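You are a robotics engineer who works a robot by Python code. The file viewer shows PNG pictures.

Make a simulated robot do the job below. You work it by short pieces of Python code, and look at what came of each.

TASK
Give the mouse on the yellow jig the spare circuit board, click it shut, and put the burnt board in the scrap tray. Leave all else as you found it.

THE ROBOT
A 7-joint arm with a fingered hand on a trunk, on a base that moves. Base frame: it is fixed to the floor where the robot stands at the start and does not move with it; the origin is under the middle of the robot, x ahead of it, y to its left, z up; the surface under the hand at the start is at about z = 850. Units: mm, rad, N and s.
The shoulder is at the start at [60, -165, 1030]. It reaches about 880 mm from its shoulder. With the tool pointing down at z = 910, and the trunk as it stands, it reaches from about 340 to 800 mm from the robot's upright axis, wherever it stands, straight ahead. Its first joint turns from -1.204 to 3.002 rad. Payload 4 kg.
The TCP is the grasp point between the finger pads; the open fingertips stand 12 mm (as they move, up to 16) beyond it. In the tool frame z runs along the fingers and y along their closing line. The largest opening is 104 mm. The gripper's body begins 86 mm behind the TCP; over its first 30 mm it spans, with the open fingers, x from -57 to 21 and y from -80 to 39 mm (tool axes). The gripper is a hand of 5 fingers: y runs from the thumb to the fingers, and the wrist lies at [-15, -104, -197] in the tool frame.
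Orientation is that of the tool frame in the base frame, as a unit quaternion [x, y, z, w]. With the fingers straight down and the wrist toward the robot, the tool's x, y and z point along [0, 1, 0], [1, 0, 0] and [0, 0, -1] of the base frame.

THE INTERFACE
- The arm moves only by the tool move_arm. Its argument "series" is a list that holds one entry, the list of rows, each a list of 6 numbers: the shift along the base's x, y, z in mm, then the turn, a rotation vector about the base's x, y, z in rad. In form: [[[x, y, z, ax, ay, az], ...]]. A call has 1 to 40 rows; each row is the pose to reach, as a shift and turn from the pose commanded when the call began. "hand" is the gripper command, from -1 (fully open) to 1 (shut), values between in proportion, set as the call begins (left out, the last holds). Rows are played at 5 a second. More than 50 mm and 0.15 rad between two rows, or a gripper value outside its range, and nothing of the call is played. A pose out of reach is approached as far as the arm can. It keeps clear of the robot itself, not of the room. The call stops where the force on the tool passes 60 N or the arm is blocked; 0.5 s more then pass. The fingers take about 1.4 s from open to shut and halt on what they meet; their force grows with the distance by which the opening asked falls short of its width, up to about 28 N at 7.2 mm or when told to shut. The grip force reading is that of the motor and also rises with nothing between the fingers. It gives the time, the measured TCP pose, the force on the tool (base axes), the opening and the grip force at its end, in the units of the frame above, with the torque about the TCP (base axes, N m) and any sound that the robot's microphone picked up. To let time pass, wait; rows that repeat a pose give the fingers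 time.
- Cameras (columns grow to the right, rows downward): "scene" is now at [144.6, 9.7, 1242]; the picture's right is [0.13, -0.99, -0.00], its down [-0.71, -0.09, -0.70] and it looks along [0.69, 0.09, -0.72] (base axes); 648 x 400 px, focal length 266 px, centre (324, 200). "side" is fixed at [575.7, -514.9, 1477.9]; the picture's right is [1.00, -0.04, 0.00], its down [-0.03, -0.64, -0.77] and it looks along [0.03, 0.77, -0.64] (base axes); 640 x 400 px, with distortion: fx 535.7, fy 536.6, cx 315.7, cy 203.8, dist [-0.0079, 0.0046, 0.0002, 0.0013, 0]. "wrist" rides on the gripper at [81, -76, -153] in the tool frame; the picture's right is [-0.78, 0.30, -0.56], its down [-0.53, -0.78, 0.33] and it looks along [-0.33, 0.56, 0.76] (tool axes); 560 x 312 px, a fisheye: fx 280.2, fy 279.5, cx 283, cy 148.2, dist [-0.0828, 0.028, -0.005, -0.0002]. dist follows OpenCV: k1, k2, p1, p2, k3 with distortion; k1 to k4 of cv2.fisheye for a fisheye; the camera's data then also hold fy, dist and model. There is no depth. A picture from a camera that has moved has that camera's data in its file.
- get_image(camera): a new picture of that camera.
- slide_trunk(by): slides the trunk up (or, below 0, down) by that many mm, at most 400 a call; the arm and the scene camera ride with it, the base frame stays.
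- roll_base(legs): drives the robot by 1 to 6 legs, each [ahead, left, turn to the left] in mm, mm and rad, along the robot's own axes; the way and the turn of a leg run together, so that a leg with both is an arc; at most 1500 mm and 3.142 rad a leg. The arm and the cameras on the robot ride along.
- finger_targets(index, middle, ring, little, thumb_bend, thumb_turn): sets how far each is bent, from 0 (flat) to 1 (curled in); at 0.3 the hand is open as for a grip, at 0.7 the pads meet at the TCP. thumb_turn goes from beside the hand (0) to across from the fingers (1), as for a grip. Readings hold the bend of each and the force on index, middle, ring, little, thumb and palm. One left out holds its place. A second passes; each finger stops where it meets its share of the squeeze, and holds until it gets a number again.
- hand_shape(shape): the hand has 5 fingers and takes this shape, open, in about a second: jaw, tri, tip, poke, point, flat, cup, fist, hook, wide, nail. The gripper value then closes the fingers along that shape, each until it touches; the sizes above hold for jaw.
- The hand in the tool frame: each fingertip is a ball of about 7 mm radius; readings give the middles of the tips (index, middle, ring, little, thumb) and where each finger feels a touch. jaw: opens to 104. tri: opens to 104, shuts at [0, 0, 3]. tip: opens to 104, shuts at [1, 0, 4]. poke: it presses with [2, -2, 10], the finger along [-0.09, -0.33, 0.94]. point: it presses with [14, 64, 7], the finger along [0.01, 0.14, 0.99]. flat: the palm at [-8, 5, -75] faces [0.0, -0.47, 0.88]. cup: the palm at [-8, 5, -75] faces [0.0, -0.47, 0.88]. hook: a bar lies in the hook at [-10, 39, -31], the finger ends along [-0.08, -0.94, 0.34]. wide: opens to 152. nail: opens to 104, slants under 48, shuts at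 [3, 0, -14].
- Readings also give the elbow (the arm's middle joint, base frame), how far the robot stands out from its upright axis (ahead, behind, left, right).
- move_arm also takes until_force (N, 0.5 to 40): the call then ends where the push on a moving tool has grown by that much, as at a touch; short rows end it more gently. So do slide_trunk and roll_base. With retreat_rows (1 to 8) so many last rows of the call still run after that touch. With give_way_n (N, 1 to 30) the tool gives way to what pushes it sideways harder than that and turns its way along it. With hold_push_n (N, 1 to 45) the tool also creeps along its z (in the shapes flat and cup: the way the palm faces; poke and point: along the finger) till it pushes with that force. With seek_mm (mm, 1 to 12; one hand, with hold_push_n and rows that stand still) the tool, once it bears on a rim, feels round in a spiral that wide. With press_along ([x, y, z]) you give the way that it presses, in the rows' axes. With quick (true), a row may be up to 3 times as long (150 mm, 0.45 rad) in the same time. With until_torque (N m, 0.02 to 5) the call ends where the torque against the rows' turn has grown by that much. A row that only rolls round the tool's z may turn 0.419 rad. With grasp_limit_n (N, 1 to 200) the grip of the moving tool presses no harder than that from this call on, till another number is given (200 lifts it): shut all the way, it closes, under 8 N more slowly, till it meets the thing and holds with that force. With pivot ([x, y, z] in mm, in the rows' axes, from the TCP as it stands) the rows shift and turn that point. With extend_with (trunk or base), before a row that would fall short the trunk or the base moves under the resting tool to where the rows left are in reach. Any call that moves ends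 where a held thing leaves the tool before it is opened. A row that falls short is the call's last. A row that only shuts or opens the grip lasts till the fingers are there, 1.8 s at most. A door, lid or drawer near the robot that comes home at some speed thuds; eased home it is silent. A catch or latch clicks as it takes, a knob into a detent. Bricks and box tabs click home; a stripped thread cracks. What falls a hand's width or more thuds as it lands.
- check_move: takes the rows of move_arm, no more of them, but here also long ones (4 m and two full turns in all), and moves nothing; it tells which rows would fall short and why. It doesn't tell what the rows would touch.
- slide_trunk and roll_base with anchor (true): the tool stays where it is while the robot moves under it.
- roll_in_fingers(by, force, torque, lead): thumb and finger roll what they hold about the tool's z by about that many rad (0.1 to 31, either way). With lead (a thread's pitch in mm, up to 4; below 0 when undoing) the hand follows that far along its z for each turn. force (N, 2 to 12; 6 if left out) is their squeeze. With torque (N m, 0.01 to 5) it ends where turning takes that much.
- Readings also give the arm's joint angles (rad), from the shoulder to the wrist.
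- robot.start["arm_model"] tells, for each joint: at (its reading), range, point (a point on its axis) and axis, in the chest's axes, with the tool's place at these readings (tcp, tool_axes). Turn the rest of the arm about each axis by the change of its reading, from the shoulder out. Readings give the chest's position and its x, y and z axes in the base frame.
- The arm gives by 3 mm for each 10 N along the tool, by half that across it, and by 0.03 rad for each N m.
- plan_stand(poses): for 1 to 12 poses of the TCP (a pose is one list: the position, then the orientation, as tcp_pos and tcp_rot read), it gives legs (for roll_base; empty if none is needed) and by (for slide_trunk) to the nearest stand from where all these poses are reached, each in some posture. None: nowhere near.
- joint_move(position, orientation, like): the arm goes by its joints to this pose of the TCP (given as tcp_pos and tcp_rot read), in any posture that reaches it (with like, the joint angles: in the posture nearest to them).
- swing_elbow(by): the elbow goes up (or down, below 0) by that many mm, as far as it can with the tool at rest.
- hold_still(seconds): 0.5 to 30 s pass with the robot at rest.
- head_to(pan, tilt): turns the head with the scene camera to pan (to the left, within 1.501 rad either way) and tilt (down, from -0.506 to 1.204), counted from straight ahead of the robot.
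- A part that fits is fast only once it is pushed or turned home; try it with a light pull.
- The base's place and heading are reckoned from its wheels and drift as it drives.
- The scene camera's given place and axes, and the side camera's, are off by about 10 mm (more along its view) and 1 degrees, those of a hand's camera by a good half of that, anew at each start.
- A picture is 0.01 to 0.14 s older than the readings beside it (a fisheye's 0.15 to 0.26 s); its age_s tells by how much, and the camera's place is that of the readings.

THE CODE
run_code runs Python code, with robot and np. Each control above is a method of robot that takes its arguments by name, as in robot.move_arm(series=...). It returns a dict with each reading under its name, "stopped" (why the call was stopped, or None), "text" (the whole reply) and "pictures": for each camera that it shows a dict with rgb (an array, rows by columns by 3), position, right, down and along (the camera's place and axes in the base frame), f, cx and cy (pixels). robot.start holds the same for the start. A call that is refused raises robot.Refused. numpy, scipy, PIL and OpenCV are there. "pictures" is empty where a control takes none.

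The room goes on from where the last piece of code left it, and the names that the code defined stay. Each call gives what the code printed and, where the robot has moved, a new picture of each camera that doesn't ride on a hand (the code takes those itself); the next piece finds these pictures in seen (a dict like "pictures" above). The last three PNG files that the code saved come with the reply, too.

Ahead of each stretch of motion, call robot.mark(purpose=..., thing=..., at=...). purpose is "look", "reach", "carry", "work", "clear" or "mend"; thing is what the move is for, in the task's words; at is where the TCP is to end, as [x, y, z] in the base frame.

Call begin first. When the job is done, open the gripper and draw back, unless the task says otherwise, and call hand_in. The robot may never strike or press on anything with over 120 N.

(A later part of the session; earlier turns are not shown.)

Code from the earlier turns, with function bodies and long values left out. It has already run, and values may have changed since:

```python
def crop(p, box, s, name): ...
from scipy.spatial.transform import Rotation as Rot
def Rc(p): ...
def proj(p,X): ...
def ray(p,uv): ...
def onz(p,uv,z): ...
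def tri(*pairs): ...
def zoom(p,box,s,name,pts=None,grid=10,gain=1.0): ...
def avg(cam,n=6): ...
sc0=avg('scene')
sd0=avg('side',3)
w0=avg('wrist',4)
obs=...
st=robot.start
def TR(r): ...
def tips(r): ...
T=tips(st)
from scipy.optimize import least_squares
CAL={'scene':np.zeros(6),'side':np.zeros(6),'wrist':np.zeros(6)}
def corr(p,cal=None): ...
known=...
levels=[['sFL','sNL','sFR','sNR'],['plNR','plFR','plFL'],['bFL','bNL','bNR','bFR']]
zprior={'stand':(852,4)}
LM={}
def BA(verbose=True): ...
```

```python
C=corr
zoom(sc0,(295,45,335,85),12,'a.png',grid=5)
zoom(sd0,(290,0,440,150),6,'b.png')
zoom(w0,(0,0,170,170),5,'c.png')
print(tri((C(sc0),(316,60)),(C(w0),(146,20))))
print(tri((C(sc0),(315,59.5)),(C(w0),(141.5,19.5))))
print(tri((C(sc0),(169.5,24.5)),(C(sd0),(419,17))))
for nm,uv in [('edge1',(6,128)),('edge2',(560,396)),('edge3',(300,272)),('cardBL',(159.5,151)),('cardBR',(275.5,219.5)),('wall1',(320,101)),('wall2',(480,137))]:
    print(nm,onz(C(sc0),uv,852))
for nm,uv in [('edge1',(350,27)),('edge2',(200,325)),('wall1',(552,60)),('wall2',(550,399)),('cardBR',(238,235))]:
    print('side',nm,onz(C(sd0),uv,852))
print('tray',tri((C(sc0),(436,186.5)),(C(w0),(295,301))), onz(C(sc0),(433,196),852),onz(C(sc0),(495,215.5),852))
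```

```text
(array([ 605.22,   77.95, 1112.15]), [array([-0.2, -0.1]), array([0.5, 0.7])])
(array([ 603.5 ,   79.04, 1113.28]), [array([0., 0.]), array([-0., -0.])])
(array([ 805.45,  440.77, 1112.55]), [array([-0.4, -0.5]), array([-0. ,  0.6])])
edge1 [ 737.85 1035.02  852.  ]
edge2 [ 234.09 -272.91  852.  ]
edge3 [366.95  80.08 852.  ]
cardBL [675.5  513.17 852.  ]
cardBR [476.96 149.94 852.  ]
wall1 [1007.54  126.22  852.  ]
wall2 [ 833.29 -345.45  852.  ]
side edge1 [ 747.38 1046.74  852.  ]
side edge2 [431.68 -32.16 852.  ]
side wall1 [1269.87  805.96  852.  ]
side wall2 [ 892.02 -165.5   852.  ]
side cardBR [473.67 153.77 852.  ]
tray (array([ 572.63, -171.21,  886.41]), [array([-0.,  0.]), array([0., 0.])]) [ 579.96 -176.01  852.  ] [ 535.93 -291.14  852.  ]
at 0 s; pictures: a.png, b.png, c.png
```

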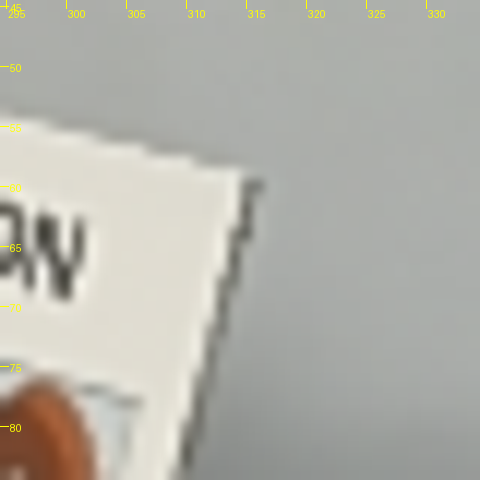

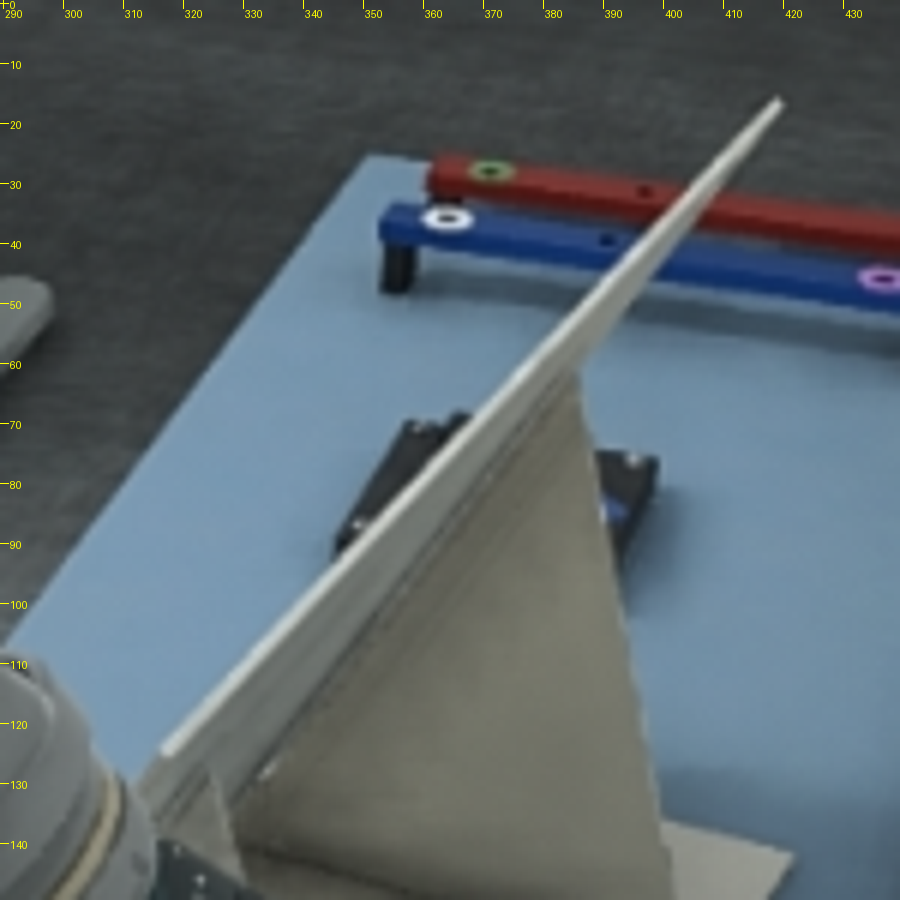

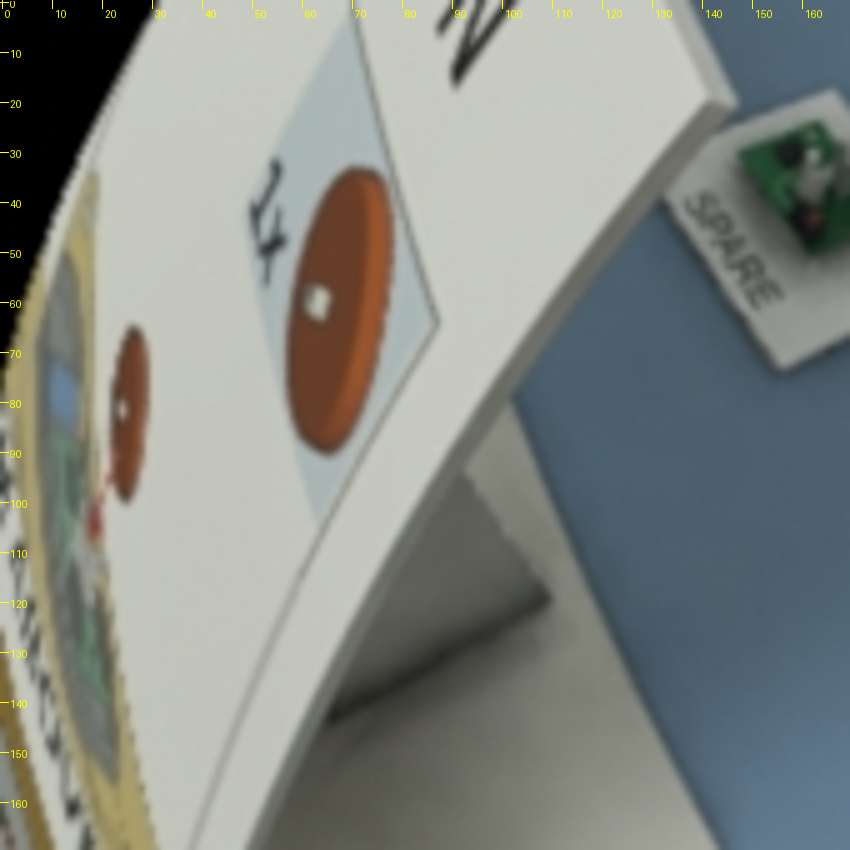

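```python
def jigframe():
    c=np.mean([LM[k] for k in ['sFL','sNL','sFR','sNR']],0)
    t=(LM['sFL']+LM['sNL']-LM['sFR']-LM['sNR']); n=(LM['sFL']+LM['sFR']-LM['sNL']-LM['sNR'])
    a=(np.arctan2(-t[0],t[1])*1.7+np.arctan2(n[1],n[0]))/2.7
    return c,a
JC,JA=jigframe(); print(JC,np.degrees(JA))
def J(n,t,z): return np.array([JC[0]+n*np.cos(JA)-t*np.sin(JA),JC[1]+n*np.sin(JA)+t*np.cos(JA),z])
def toJ(X):
    X=np.array(X,float); d=X[...,:2]-JC[:2]
    return np.stack([d@[np.cos(JA),np.sin(JA)],d@[-np.sin(JA),np.cos(JA)],X[...,2]],-1)
R0=np.array([[0,1,0],[1,0,0],[0,0,-1.]])
def Ryaw(a): return Rot.from_rotvec([0,0,a]).as_matrix()@R0
last=st
CMD=[np.array(st['tcp_pos'],float),Rot.from_quat(st['tcp_rot']).as_matrix()]
from scipy.interpolate import PchipInterpolator
def rows_to(way,speed=170,wspeed=0.6,nmin=2):
    # way: list of (pos,R or None); one flowing path, eased at both ends
    P=[np.zeros(6)]; Rl=CMD[1]
    for p,R in way:
        if R is not None: Rl=R
        P.append(np.r_[np.array(p)-CMD[0],Rot.from_matrix(Rl@CMD[1].T).as_rotvec()])
    P=np.array(P); d=np.diff(P,axis=0)
    seg=np.maximum(np.maximum(np.linalg.norm(d[:,:3],axis=1)/speed,np.linalg.norm(d[:,3:],axis=1)/wspeed),1e-3)
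    s=np.r_[0,np.cumsum(seg)]; f=PchipInterpolator(s,P) if len(P)>2 else (lambda u:np.outer(u/s[-1],P[-1]))
    n=max(nmin,int(np.ceil(s[-1]*5*1.2)))
    while True:
        u=np.arange(1,n+1)/n; u=0.5*u+0.5*(3*u*u-2*u**3)
        r=f(u*s[-1]); dd=np.diff(np.vstack([np.zeros(6),r]),axis=0)
        if np.linalg.norm(dd[:,:3],axis=1).max()<48 and np.linalg.norm(dd[:,3:],axis=1).max()<0.145: return r
        n+=1
def show(r):
    t,R=TR(r)
    print('t',r['clock'],'stop',r['stopped'],'| tcp',t,'J',toJ(t),'rot',np.degrees(Rot.from_matrix(R@Ryaw(JA).T).as_rotvec()),'F',r['force'],'M',r['moment'],'w',r['grip_width'],'gf',r['grip_force'],'ff',r['finger forces'],'elbow',r['elbow'],'q',r['joint angles'])
    for k in r:
        if k not in st and k not in('pictures',): print('  ',k,r[k])
def play(rows,**kw):
    global last
    rows=np.array(rows,float)
    r=robot.move_arm(series=[rows.round(4).tolist()],**kw); last=r
    if r['stopped'] or any(k in kw for k in('hold_push_n','give_way_n')):
        CMD[0],CMD[1]=TR(r)
    else:
        CMD[0]=CMD[0]+rows[-1,:3]; CMD[1]=Rot.from_rotvec(rows[-1,3:]).as_matrix()@CMD[1]
    show(r); return r
def go(way,speed=170,wspeed=0.6,nmin=2,**kw): return play(rows_to(way,speed,wspeed,nmin),**kw)
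def chk(way): print(robot.check_move(series=[rows_to(way).round(3).tolist()])['text'])
chk([(J(0,0,960),Ryaw(JA)),(J(0,0,878),None)])
th=np.linspace(0,2*np.pi,80)
def outline(a,b,z,e=2.8,t0=0): return np.array([J(a*np.sign(np.cos(x))*abs(np.cos(x))**(2/e),t0+b*np.sign(np.sin(x))*abs(np.sin(x))**(2/e),z) for x in th])
O=outline(29,50,877)
zoom(sc0,(345,190,425,250),12,'a.png',pts=proj(C(sc0),O))
zoom(sd0,(185,285,270,380),10,'b.png',pts=proj(C(sd0),O))
for k in ['slotB','slotF','sFL','sNL','sFR','sNR','bFL','bNL','bNR','bFR']: print(k,toJ(LM[k]))
```

```text
[475.21 -60.77 865.85] -21.1434927327503
every row is in reach
fingertips at the last pose, as now bent (base frame): [[530.0, -76.0, 875.0], [525.0, -93.0, 874.0], [519.0, -108.0, 878.0], [512.0, -122.0, 897.0], [419.0, -40.0, 876.0]]
slotB [  0.22  -7.59 901.72]
slotF [  0.72 -32.37 898.36]
sFL [ 39.79  69.38 865.87]
sNL [-39.88  69.43 865.83]
sFR [ 39.52 -69.47 865.88]
sNR [-39.43 -69.34 865.8 ]
bFL [257.35 347.28 865.57]
bNL [227.1  347.24 865.57]
bNR [227.16 300.57 865.53]
bFR [257.31 300.51 865.49]
at 0 s; pictures: scene, side, a.png, b.png
```

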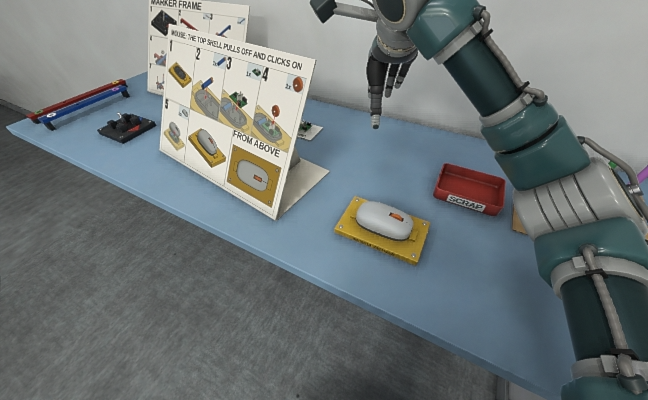

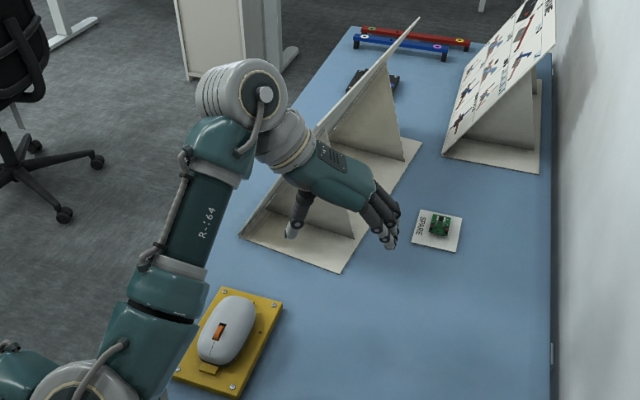

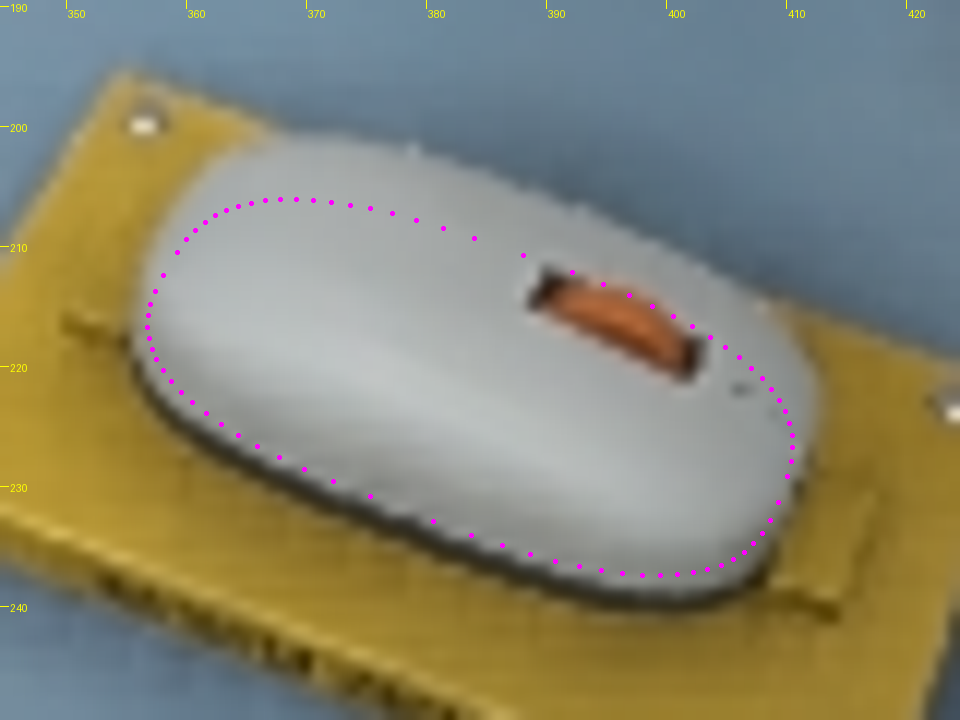

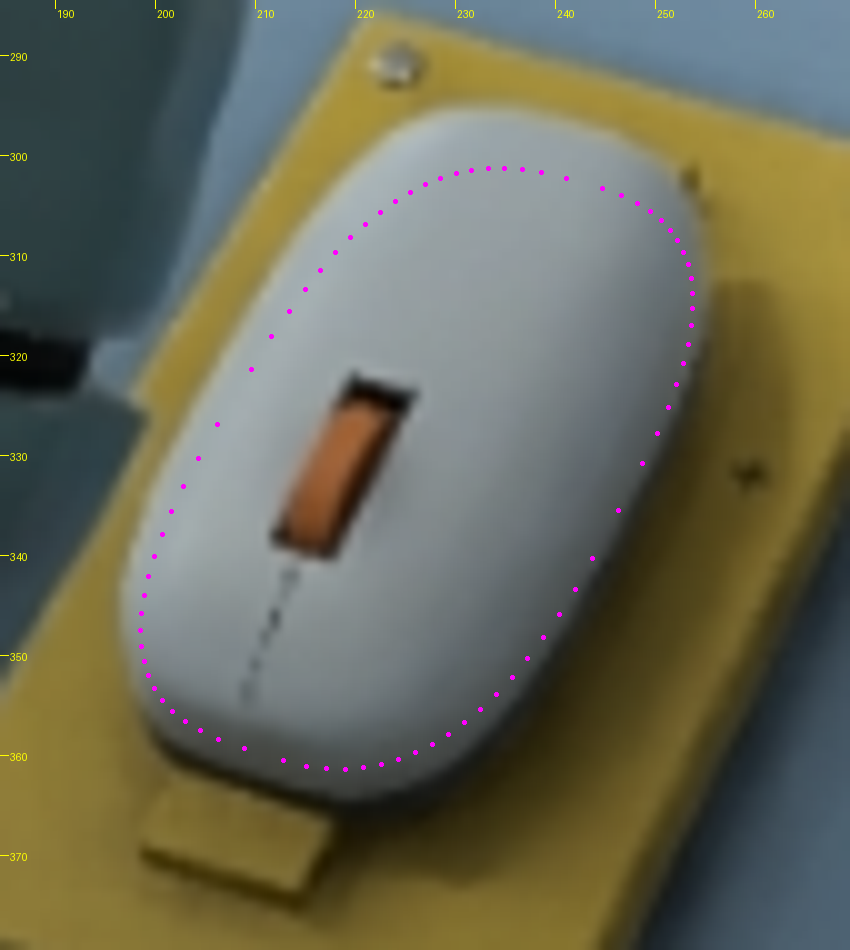

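```python
def H(wd): return float(np.clip(1-2*wd/104,-1,1))
def pic(cam='wrist',n=3):
    p=avg(cam,n); p['cam']=cam; return p
robot.mark(purpose='reach',thing='top shell of the mouse',at=J(0,0,886).round(0).tolist())
r=robot.hand_shape(shape='tri'); show(r); print(r['fingertips'])
r=go([(J(45,30,1005),Ryaw(JA*0.7)),(J(0,0,945),Ryaw(JA))],hand=H(84))
print(r['fingertips']); print(r['text'])
w1=pic(); r1=r
zoom(w1,(0,0,560,312),2,'a.png',grid=20,pts=np.vstack([proj(C(w1),[LM[k] for k in ['sFL','sNL','sFR','sNR','slotB','slotF']]),proj(C(w1),tips(r))]))
```

```text
t 0.9 stop None | tcp [ 625.3  -27.1 1027.5] J [ 127.84   85.54 1027.5 ] rot [ 0.    0.   21.06] F [-0.4, 0.8, -1.3] M [0.01, 0.02, -0.04] w 101.9 gf 0.0 ff [0.0, 0.0, 0.0, 0.0, 0.0, 0.1] elbow [385.8, -258.6, 1029.2] q [1.527, 0.323, -0.876, 1.489, 0.853, -1.862, 0.822]
[[9.6, 57.6, 2.9], [-9.5, 58.7, 3.6], [-24.6, -7.8, -50.8], [-38.0, -8.3, -54.6], [-0.2, -59.1, 1.8]]
t 3.4 stop None | tcp [473.9 -60.  942.8] J [ -1.5    0.24 942.8 ] rot [0.   0.   0.11] F [-0.5, 0.0, -0.4] M [0.01, 0.02, 0.0] w 84.0 gf 0.1 ff [0.1, 0.0, 0.0, 0.0, 0.0, 0.0] elbow [336.4, -350.7, 1097.9] q [1.812, 0.635, -1.452, 2.136, 1.237, -1.859, 1.765]
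   joints allow a turn about the tool's z of [1.92, -4.363]
[[9.4, 49.0, 3.8], [-9.1, 48.5, 4.1], [-24.3, -7.4, -54.2], [-37.7, -7.5, -62.1], [0.0, -49.6, 2.7]]
clock: 3.4
tcp_pos: [473.9, -60.0, 942.8]
tcp_rot: [0.824, 0.566, 0.0, 0.0]
force: [-0.5, 0.0, -0.4]
moment: [0.01, 0.02, 0.0]
grip_width: 84.0
grip_force: 0.1
shape: tri
bend: [0.37, 0.38, 0.95, 0.96, 0.39, 0.98]
finger forces: [0.1, 0.0, 0.0, 0.0, 0.0, 0.0]
fingertips: [[9.4, 49.0, 3.8], [-9.1, 48.5, 4.1], [-24.3, -7.4, -54.2], [-37.7, -7.5, -62.1], [0.0, -49.6, 2.7]]
joint angles: [1.812, 0.635, -1.452, 2.136, 1.237, -1.859, 1.765]
elbow: [336.4, -350.7, 1097.9]
joints allow a turn about the tool's z of: [1.92, -4.363]
trunk travel left (down, up): [-525.0, 385.0]
robot x, y, heading: [-1.2, -2.3, -0.001]
stands out: [542.0, 240.0, 240.0, 419.0]
chest position: [3.2, -1.7, 1029.7]
chest axes: [[1.0, 0.0, -0.0025], [0.0, 1.0, 0.0021], [0.0025, -0.0021, 1.0]]
head pan, tilt: [0.129, 0.796]
at 3 s; pictures: scene, side, a.png
```

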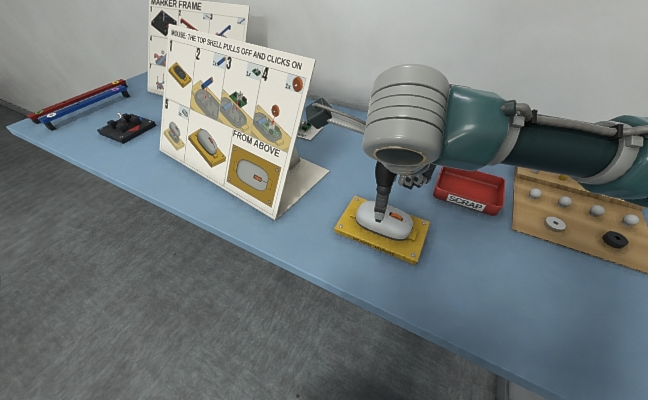

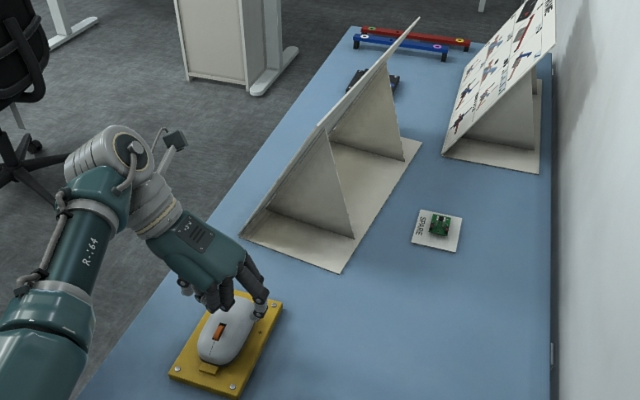

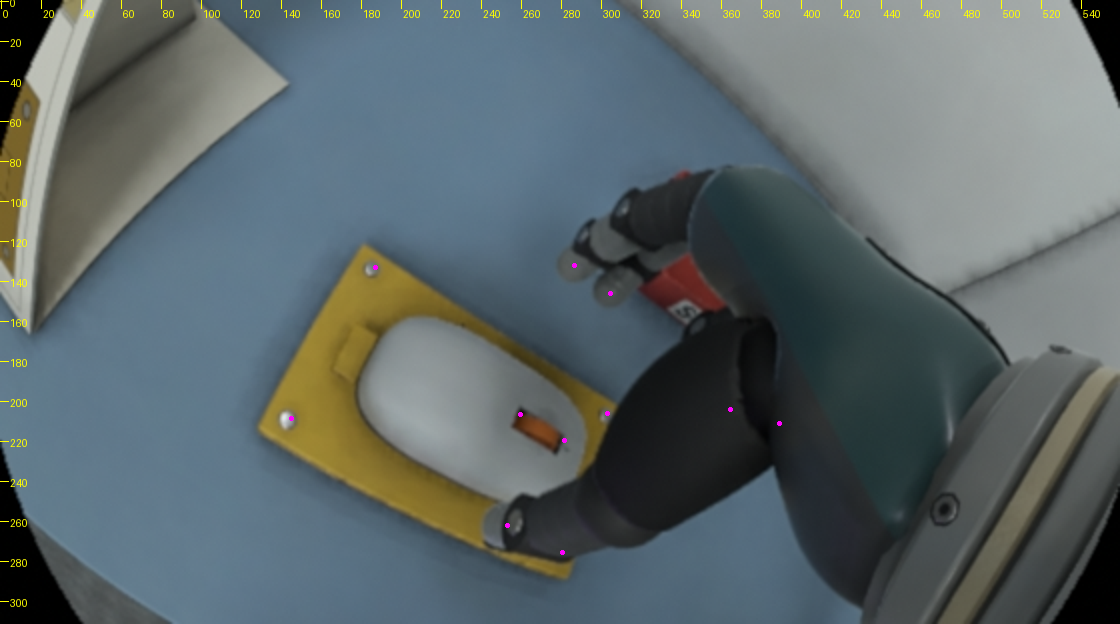

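```python
def screw(p,uv,rad=7):
    a=p['rgb'].astype(float); u,v=uv
    for it in range(4):
        U,V=np.meshgrid(np.arange(a.shape[1]),np.arange(a.shape[0])); d=np.hypot(U-u,V-v)
        y=(a[...,0]-a[...,2])/(a[...,0]+a[...,2]+1)
        m=d<=rad; bg=np.median(y[(d>rad-1.5)&(d<=rad)])
        wt=np.clip((bg-y)/bg-0.25,0,0.5)*m
        u=(U*wt).sum()/wt.sum(); v=(V*wt).sum()/wt.sum()
    return (round(u,2),round(v,2))
for k in ['sFL','sNL']:
    uv=screw(w1,proj(C(w1),LM[k])[0]-[2,0],6.5); print(k,uv); obs[k].append((w1,uv))
zoom(w1,(120,110,320,300),5.5,'a.png')
zoom(w1,(245,190,315,240),14,'b.png',grid=5)
zoom(w1,(265,110,335,165),12,'c.png',grid=5,pts=proj(C(w1),tips(r1)))
```

```text
sFL (np.float64(185.39), np.float64(133.86))
sNL (np.float64(143.11), np.float64(209.44))
at 3 s; pictures: a.png, b.png, c.png
```

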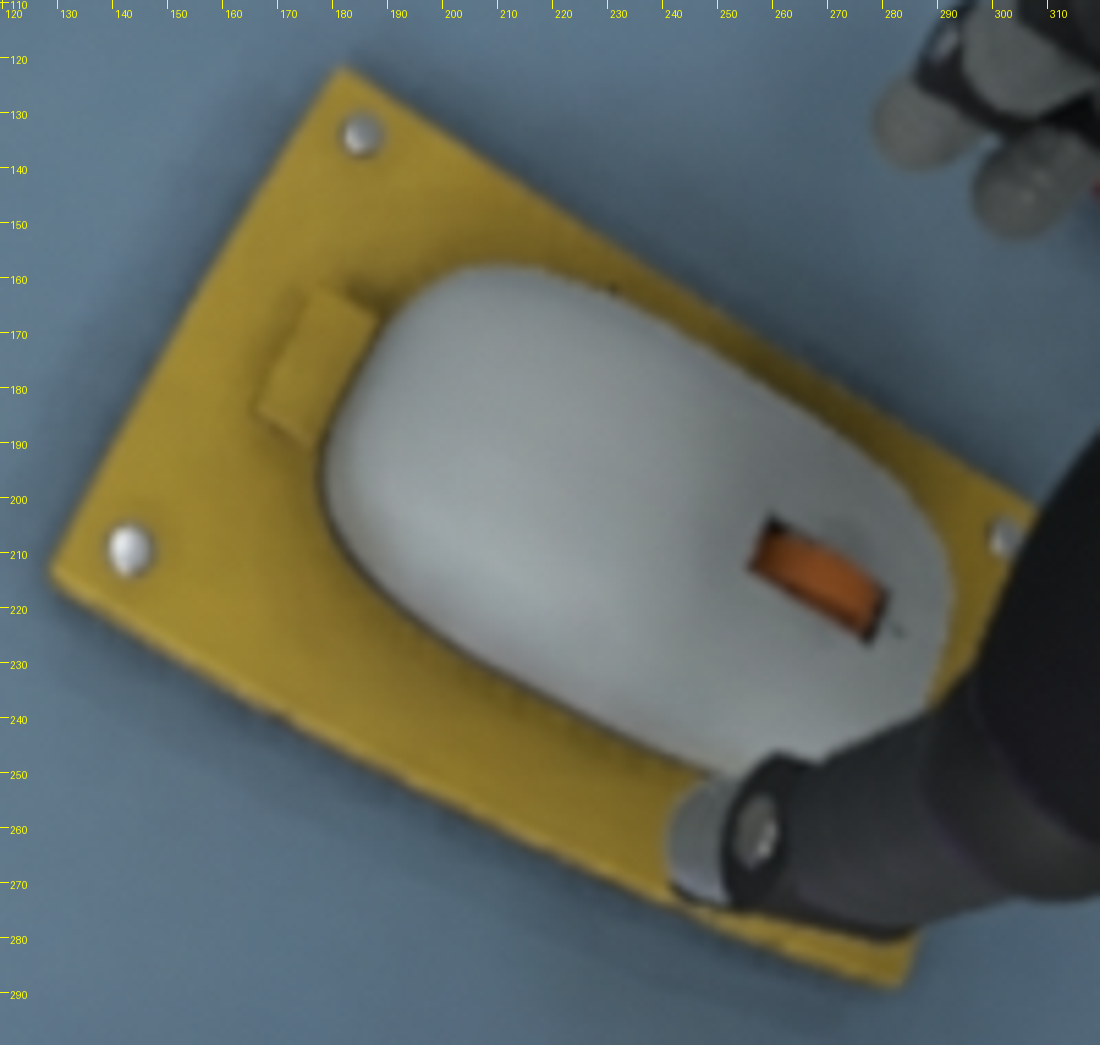

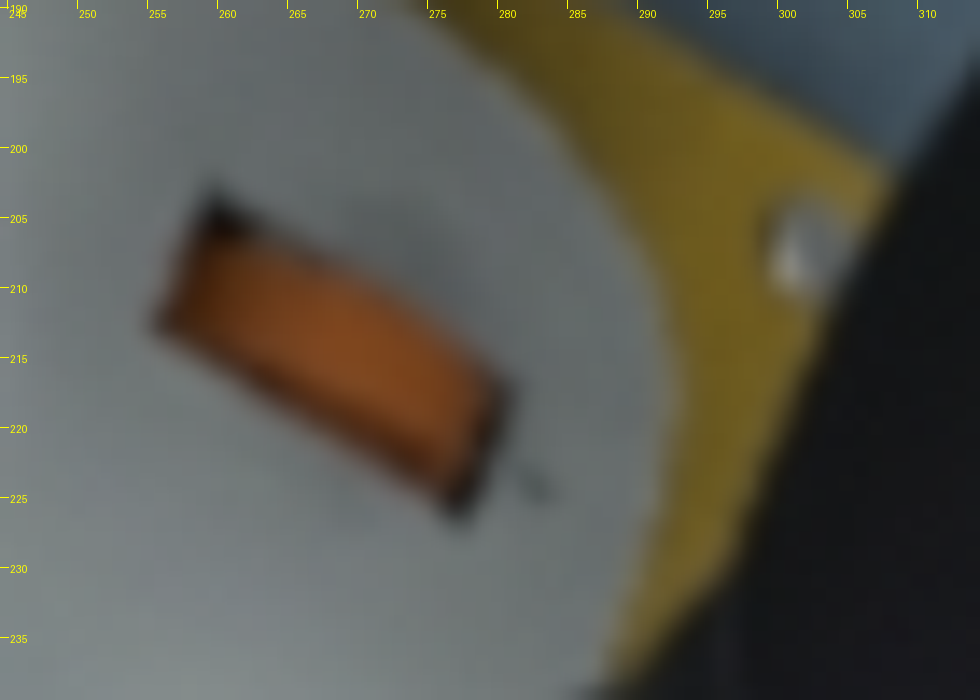

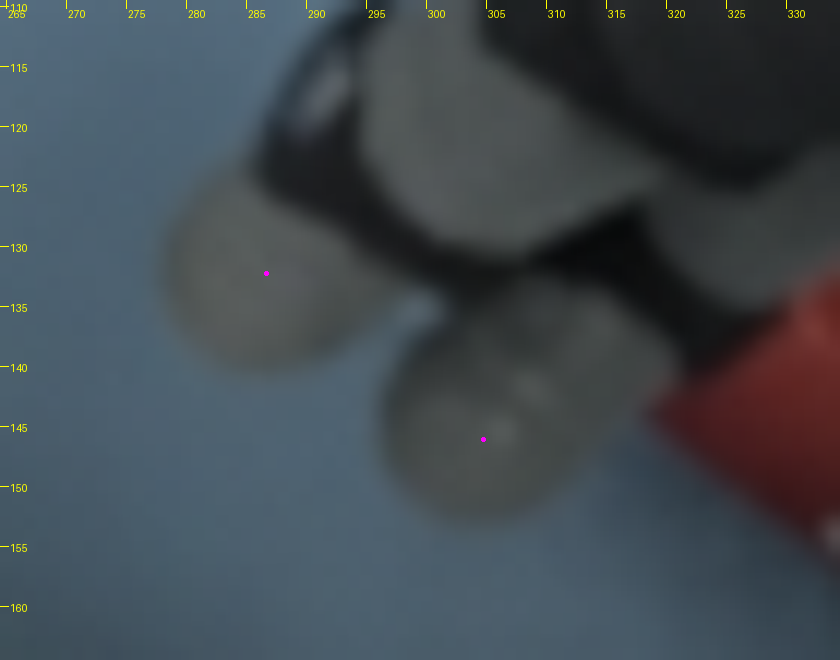

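```python
obs['sFR'].append((w1,(302.3,207.2)))
obs['slotB'].append((w1,(257.5,207.7))); obs['slotF'].append((w1,(279.5,221.8)))
obs['stand'].append((w1,(144.2,42))); obs['standN'].append((w1,(15.5,166.8)))
T1=tips(r1)
known+=[(w1,T1[0],(286.6,131.8),.5),(w1,T1[1],(304.6,144.6),.5),(w1,T1[4],(252.3,262.5),1.5)]
BA(); JC,JA=jigframe(); print(JC,np.degrees(JA))
for k in ['slotB','slotF','sFL','sNL','sFR','sNR','bFL','bNL','bNR','bFR']: print(k,toJ(LM[k]))
# fit rim: superellipse a,b,e,z
rim=[(w1,[(178.8,197),(183,208.5),(190,216.7),(200,224.7),(212,231.6),(230,241)]),(sc0,[(355.8,217),(358,222.2),(363,226),(370,229.3),(380,232.9),(390,236.3),(400,238.6),(406,237.6),(410,232.5)]),(sd0,[(201,358.7),(207,361.7),(213,363.5),(220,364.5),(228,362.3)])]
def res(x):
    r=[]
    for p,L in rim:
        for uv in L:
            q=toJ(onz(C(p),uv,x[3])); r.append(((abs(q[0]-x[4])/x[0])**x[2]+(abs(q[1]-x[5])/x[1])**x[2])**(1/x[2])*35-35)
    return np.r_[r,x[4]/0.3,x[5]/1]
s=least_squares(res,[30,52,2.8,876,0,0]); print(s.x,s.fun)
print('jig corners',[toJ(onz(C(w1),uv,864)) for uv in [(181.5,121),(128.3,213),(283.5,289)]])
```

```text
sFL scene [ 0.2 -0. ]; sFL side [0.2 0.1]; sFL wrist [-0.2 -0.2]; sFL wrist [0.1 0.2]; -> [537.2  -9.1 864.2]
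sNL scene [ 0.  -0.1]; sNL side [ 0.1 -0.1]; sNL wrist [0.  0.1]; -> [462.6  20.5 864.1]
sFR scene [-0.1  0.1]; sFR side [0.  0.1]; sFR wrist [ 0. -0.]; -> [ 485.6 -139.   864.1]
sNR scene [ 0.2 -0.2]; sNR side [-0.1 -0.1]; -> [ 411.7 -109.9  864.1]
stand scene [0.4 0.3]; stand wrist [-0.1 -0.2]; stand side [-0.3  0.2]; stand wrist [ 0.  -0.2]; -> [639.9  58.7 852.3]
plNR scene [-0.2  0.1]; plNR side [0.2 0.1]; plNR wrist [-0.   0.1]; -> [765.6 124.1 854.9]
plFR scene [-0.1  0.2]; plFR side [-0.1 -0.2]; plFR wrist [0.3 0. ]; -> [835.4  97.7 854.9]
plFL side [ 0.  -0.1]; plFL wrist [0.  0.1]; -> [867.9 180.6 854.9]
slotB scene [-0.2 -0.2]; slotB side [-0.   0.1]; slotB wrist [0.  0.1]; -> [471.7 -66.6 900.2]
slotF scene [-0.1  0.3]; slotF side [-0.1 -0.1]; slotF wrist [ 0.1 -0.2]; -> [462.6 -89.7 896.4]
bFL side [0.  0.3]; bFL wrist [-0.2 -0.1]; -> [843.4 171.6 864.1]
bNL side [0.1 0.2]; bNL wrist [-0.2 -0. ]; -> [815.1 182.8 864.1]
bNR side [ 0.  -0.1]; bNR wrist [0.  0.1]; -> [797.8 138.8 864. ]
bFR side [-0.  -0.6]; bFR wrist [0.2 0.2]; -> [826.  127.7 864. ]
standN scene [-0.5  0. ]; standN wrist [0.1 0.2]; standN wrist [ 0.1 -0.1]; -> [472.4 152.6 855. ]
rib scene [ 0.3 -0.2]; rib side [-0.1  0.2]; rib wrist [-0.3 -0.1]; -> [671.9 136.1 852.5]
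known scene [-0.2  0. ]; known scene [ 0.6 -0.4]; known scene [-0.2 -0.2]; known wrist [ 0.7 -0.3]; known wrist [ 0.1 -0.9]; known wrist [-0.5 -1.2]; known wrist [0.2 0.2]; known side [ 0.1 -0.2]; known side [-0.1  0.1]; known wrist [-0.2 -0. ]; known wrist [0.1 0.9]; known wrist [ 0.8 -0.2]; 
{'scene': (array([ -4.2, -12.8, -17.8]), array([-0.18, -0.55, -1.09])), 'side': (array([-5. , -3.2, -5.8]), array([ 0.21, -0.41,  0.14])), 'wrist': (array([3. , 4.6, 3.3]), array([ 0.14,  0.18, -0.5 ]))} 15.389719371099515
[474.27 -59.37 864.12] -21.516191725826214
slotB [  0.22  -7.66 900.16]
slotF [  0.32 -32.52 896.43]
sFL [ 40.11  69.9  864.18]
sNL [-40.16  69.99 864.1 ]
sFR [ 39.73 -69.94 864.13]
sNR [-39.69 -69.95 864.06]
bFL [258.73 350.31 864.05]
bNL [228.29 350.27 864.06]
bNR [228.31 303.05 864.01]
bFR [258.65 303.01 863.97]
[ 29.01  52.53   3.27 873.81   0.12  -0.41] [-0.19 -0.08  0.07  0.3   0.02  0.1  -0.32 -0.07  0.48  0.5  -0.41 -0.93 -0.45 -0.55 -0.5   0.13  0.37  0.31  0.35  0.77  0.4  -0.41]
jig corners [array([ 49.3 ,  79.75, 864.  ]), array([-49.58,  79.73, 864.  ]), array([-49.51, -78.65, 864.  ])]
at 3 s; pictures: none, as the robot has not moved
```

```python
def off(): return CMD[0]-np.array(last['tcp_pos'])
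print(off())
o=off()
r=go([(J(0,0,883)+o,Ryaw(JA))],speed=90,hand=H(76))
w2=pic(); r2=r; print(r['fingertips'])
zoom(w2,(100,60,360,312),4,'a.png',grid=20,pts=np.vstack([proj(C(w2),[LM[k] for k in ['sFL','sNL','sFR','sNR','slotB','slotF']]),proj(C(w2),tips(r))]))
print(toJ(tips(r)))
```

```text
[ 1.31 -0.77  2.2 ]
t 4.6 stop None | tcp [474.5 -59.9 886. ] J [  0.41  -0.41 886.  ] rot [-0.09 -0.06 -0.25] F [0.1, 0.0, -1.1] M [-0.02, 0.02, -0.02] w 73.9 gf 0.0 ff [0.0, 0.1, 0.0, 0.0, 0.0, 0.0] elbow [339.6, -354.0, 1085.4] q [1.763, 0.641, -1.597, 2.183, 1.131, -1.766, 1.859]
   joints allow a turn about the tool's z of [1.745, -4.538]
[[9.6, 44.8, 4.1], [-8.9, 45.1, 4.3], [-24.3, -7.4, -54.2], [-37.7, -7.5, -62.1], [-0.3, -45.6, 3.0]]
[[ 45.26   8.99 881.96]
 [ 45.48  -9.51 881.78]
 [ -7.18 -24.62 940.21]
 [ -7.36 -38.01 948.13]
 [-45.19  -0.52 882.92]]
at 5 s; pictures: scene, side, a.png
```

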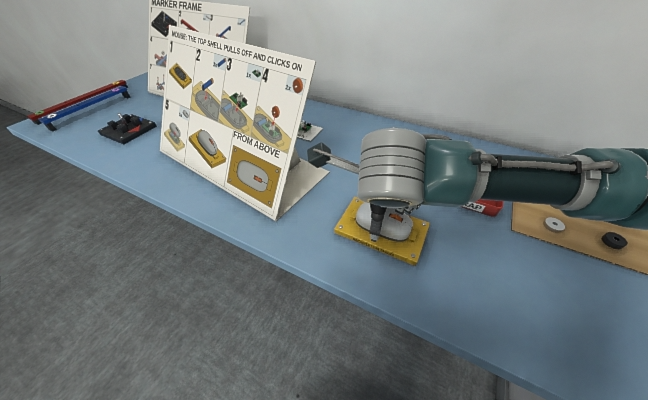

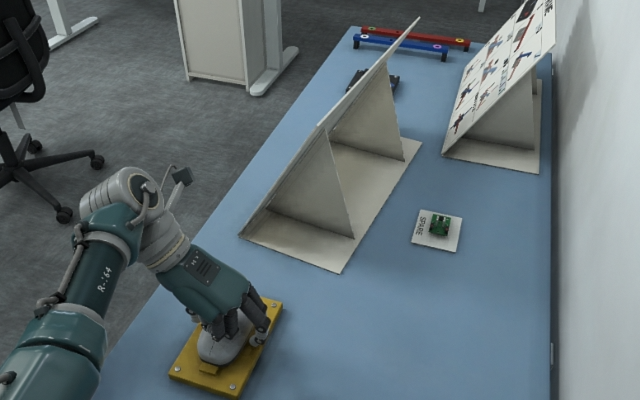

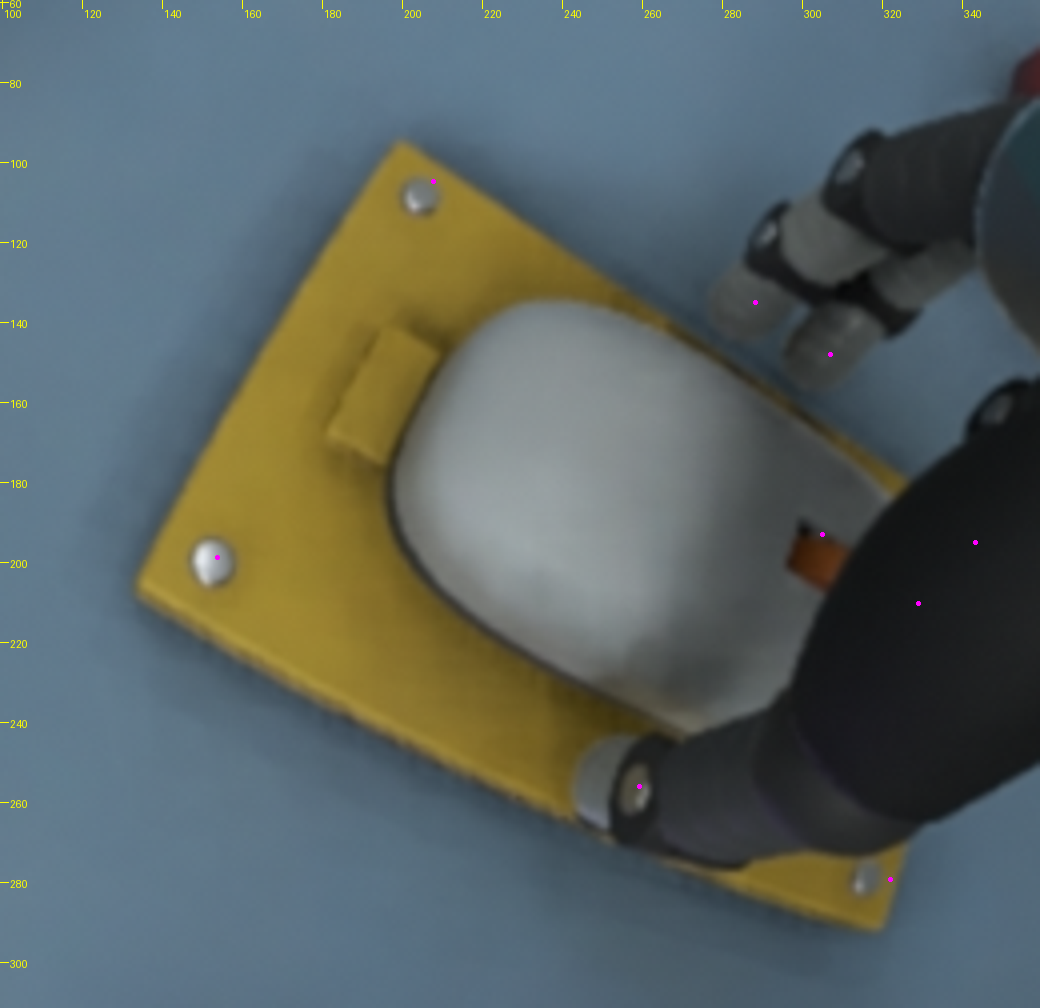

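```python
t0,Rt0=TR(st); wp=st['pictures']['wrist']
print(Rt0.T@(wp['position']-t0), Rc(wp)@Rt0)
t1,Rt1=TR(r1); print(Rt1.T@(w1['position']-t1), Rc(w1)@Rt1)
t2,Rt2=TR(r2); print(Rt2.T@(w2['position']-t2), Rc(w2)@Rt2)
g=robot.get_image(camera='wrist'); print(g['text'],g['taken'])
for i in range(4):
    p=robot.get_image(camera='wrist')['pictures']['wrist']; print(p['position'],p['along']*100,p['age_s'])
print(w2['position'],w1['position'])
w2=pic()
zoom(w2,(100,60,360,312),4,'a.png',grid=20,pts=np.vstack([proj(C(w2),[LM[k] for k in ['sFL','sNL','sFR','sNR','slotB','slotF']]),proj(C(w2),tips(r))]))
```

```text
[  78.69  -76.41 -152.  ] [[-0.78  0.3  -0.56]
 [-0.53 -0.78  0.33]
 [-0.33  0.56  0.76]]
[  80.51  -75.95 -152.9 ] [[-0.78  0.3  -0.56]
 [-0.53 -0.78  0.33]
 [-0.33  0.55  0.76]]
[  81.61  -77.3  -150.82] [[-0.78  0.3  -0.56]
 [-0.54 -0.78  0.33]
 [-0.33  0.56  0.76]]
taken 
[ 432.8   44.8 1036.6] [ 39.43 -51.53 -76.09] 0.213
[ 432.8   44.8 1036.6] [ 39.43 -51.53 -76.09] 0.213
[ 432.8   44.8 1036.6] [ 39.43 -51.53 -76.09] 0.213
[ 432.8   44.8 1036.6] [ 39.43 -51.53 -76.09] 0.213
[ 432.8   44.8 1036.6] [ 431.9   42.4 1095.7]
at 5 s; pictures: a.png
```

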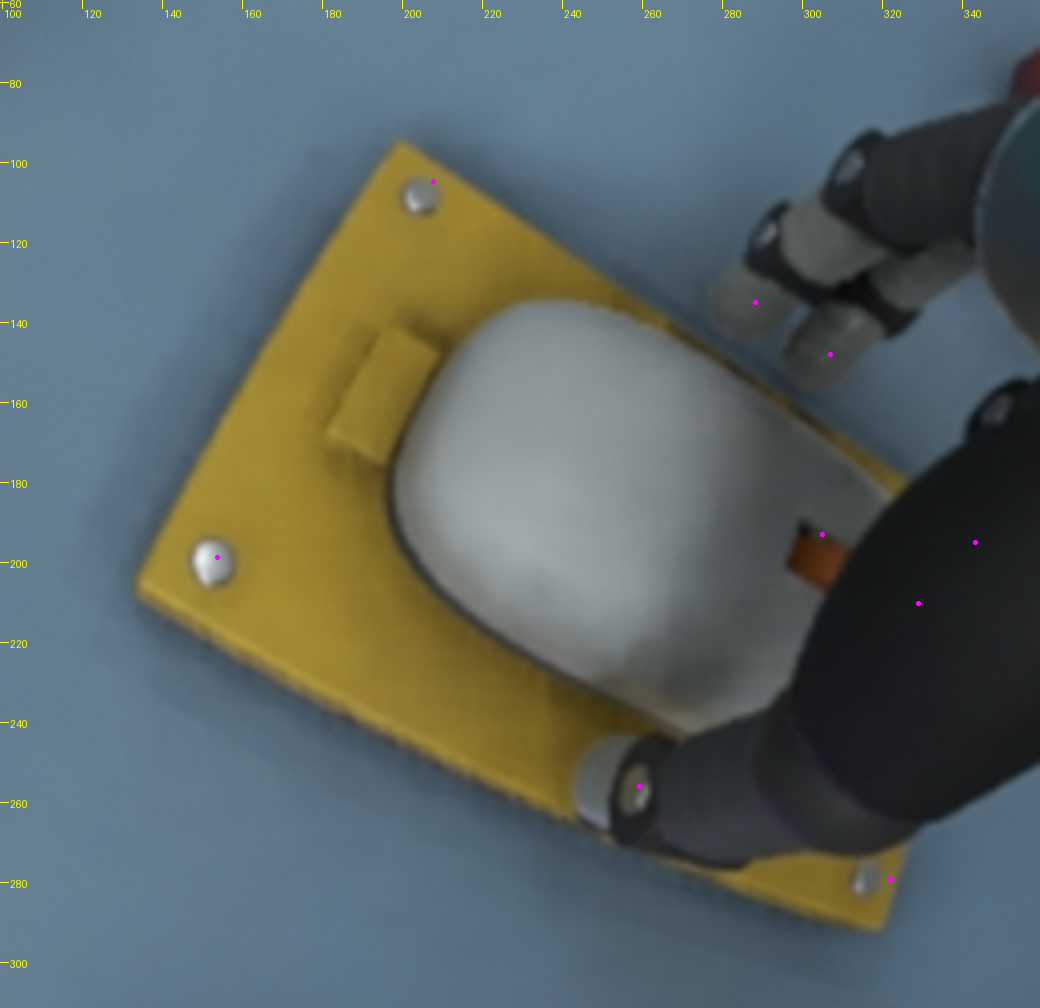

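```python
def orth(M):
    U,_,Vt=np.linalg.svd(M); return U@Vt
MR=orth(Rc(wp)@Rt0+Rc(w1)@Rt1+Rc(w2)@Rt2); MP=np.array([80.7,-76.3,-152.6])
for p,R in[(wp,Rt0),(w1,Rt1),(w2,Rt2)]: print(np.degrees(Rot.from_matrix(orth(Rc(p)@R)@MR.T).as_rotvec()))
WV=[]
def reg(p,r):
    t,R=TR(r); Rb=orth(Rc(p).T@MR); Rm=orth(R+Rb); tb=np.array(p['position'])-Rm@MP
    p['t']=(t+tb)/2; p['R']=Rm; p['d']=np.zeros(6); p['ft']=np.array(r['fingertips']); p['cmd']=CMD[0].copy(); return p
def tool(p,d=None):
    d=p['d'] if d is None else d
    return p['t']+d[:3], Rot.from_rotvec(d[3:]).as_matrix()@p['R']
def corr(p,cal=None,d=None,intool=False):
    c=(cal or CAL)[p['cam']]; q=dict(p)
    if p['cam']=='wrist':
        t,Rt=(np.zeros(3),np.eye(3)) if intool else tool(p,d)
        pos=t+Rt@MP; R=MR@Rt.T
    else: R=orth(Rc(p)); pos=np.array(p['position'])
    q['position']=pos+R.T@c[:3]
    q['right'],q['down'],q['along']=Rot.from_rotvec(c[3:]).as_matrix()@R
    return q
C=corr
def CT(p): return corr(p,intool=True)
reg(w0,st); reg(w1,r1); reg(w2,r2); WV=[w0,w1,w2]
for k,uv0 in [('sFL',(204.5,108.3)),('sNL',(152.5,200))]:
    uv=screw(w2,uv0,8); print(k,uv); obs[k].append((w2,uv))
obs['sNR'].append((w2,(316,279)))
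zoom(w2,(265,110,335,165),12,'a.png',grid=5)
zoom(w2,(285,175,335,300),8,'b.png',grid=5)
zoom(w2,(0,0,180,160),6,'c.png',grid=10)
```

```text
[-0.03 -0.01 -0.08]
[ 0.09 -0.06 -0.08]
[-0.06  0.07  0.15]
sFL (np.float64(204.58), np.float64(108.52))
sNL (np.float64(152.6), np.float64(200.06))
at 5 s; pictures: a.png, b.png, c.png
```

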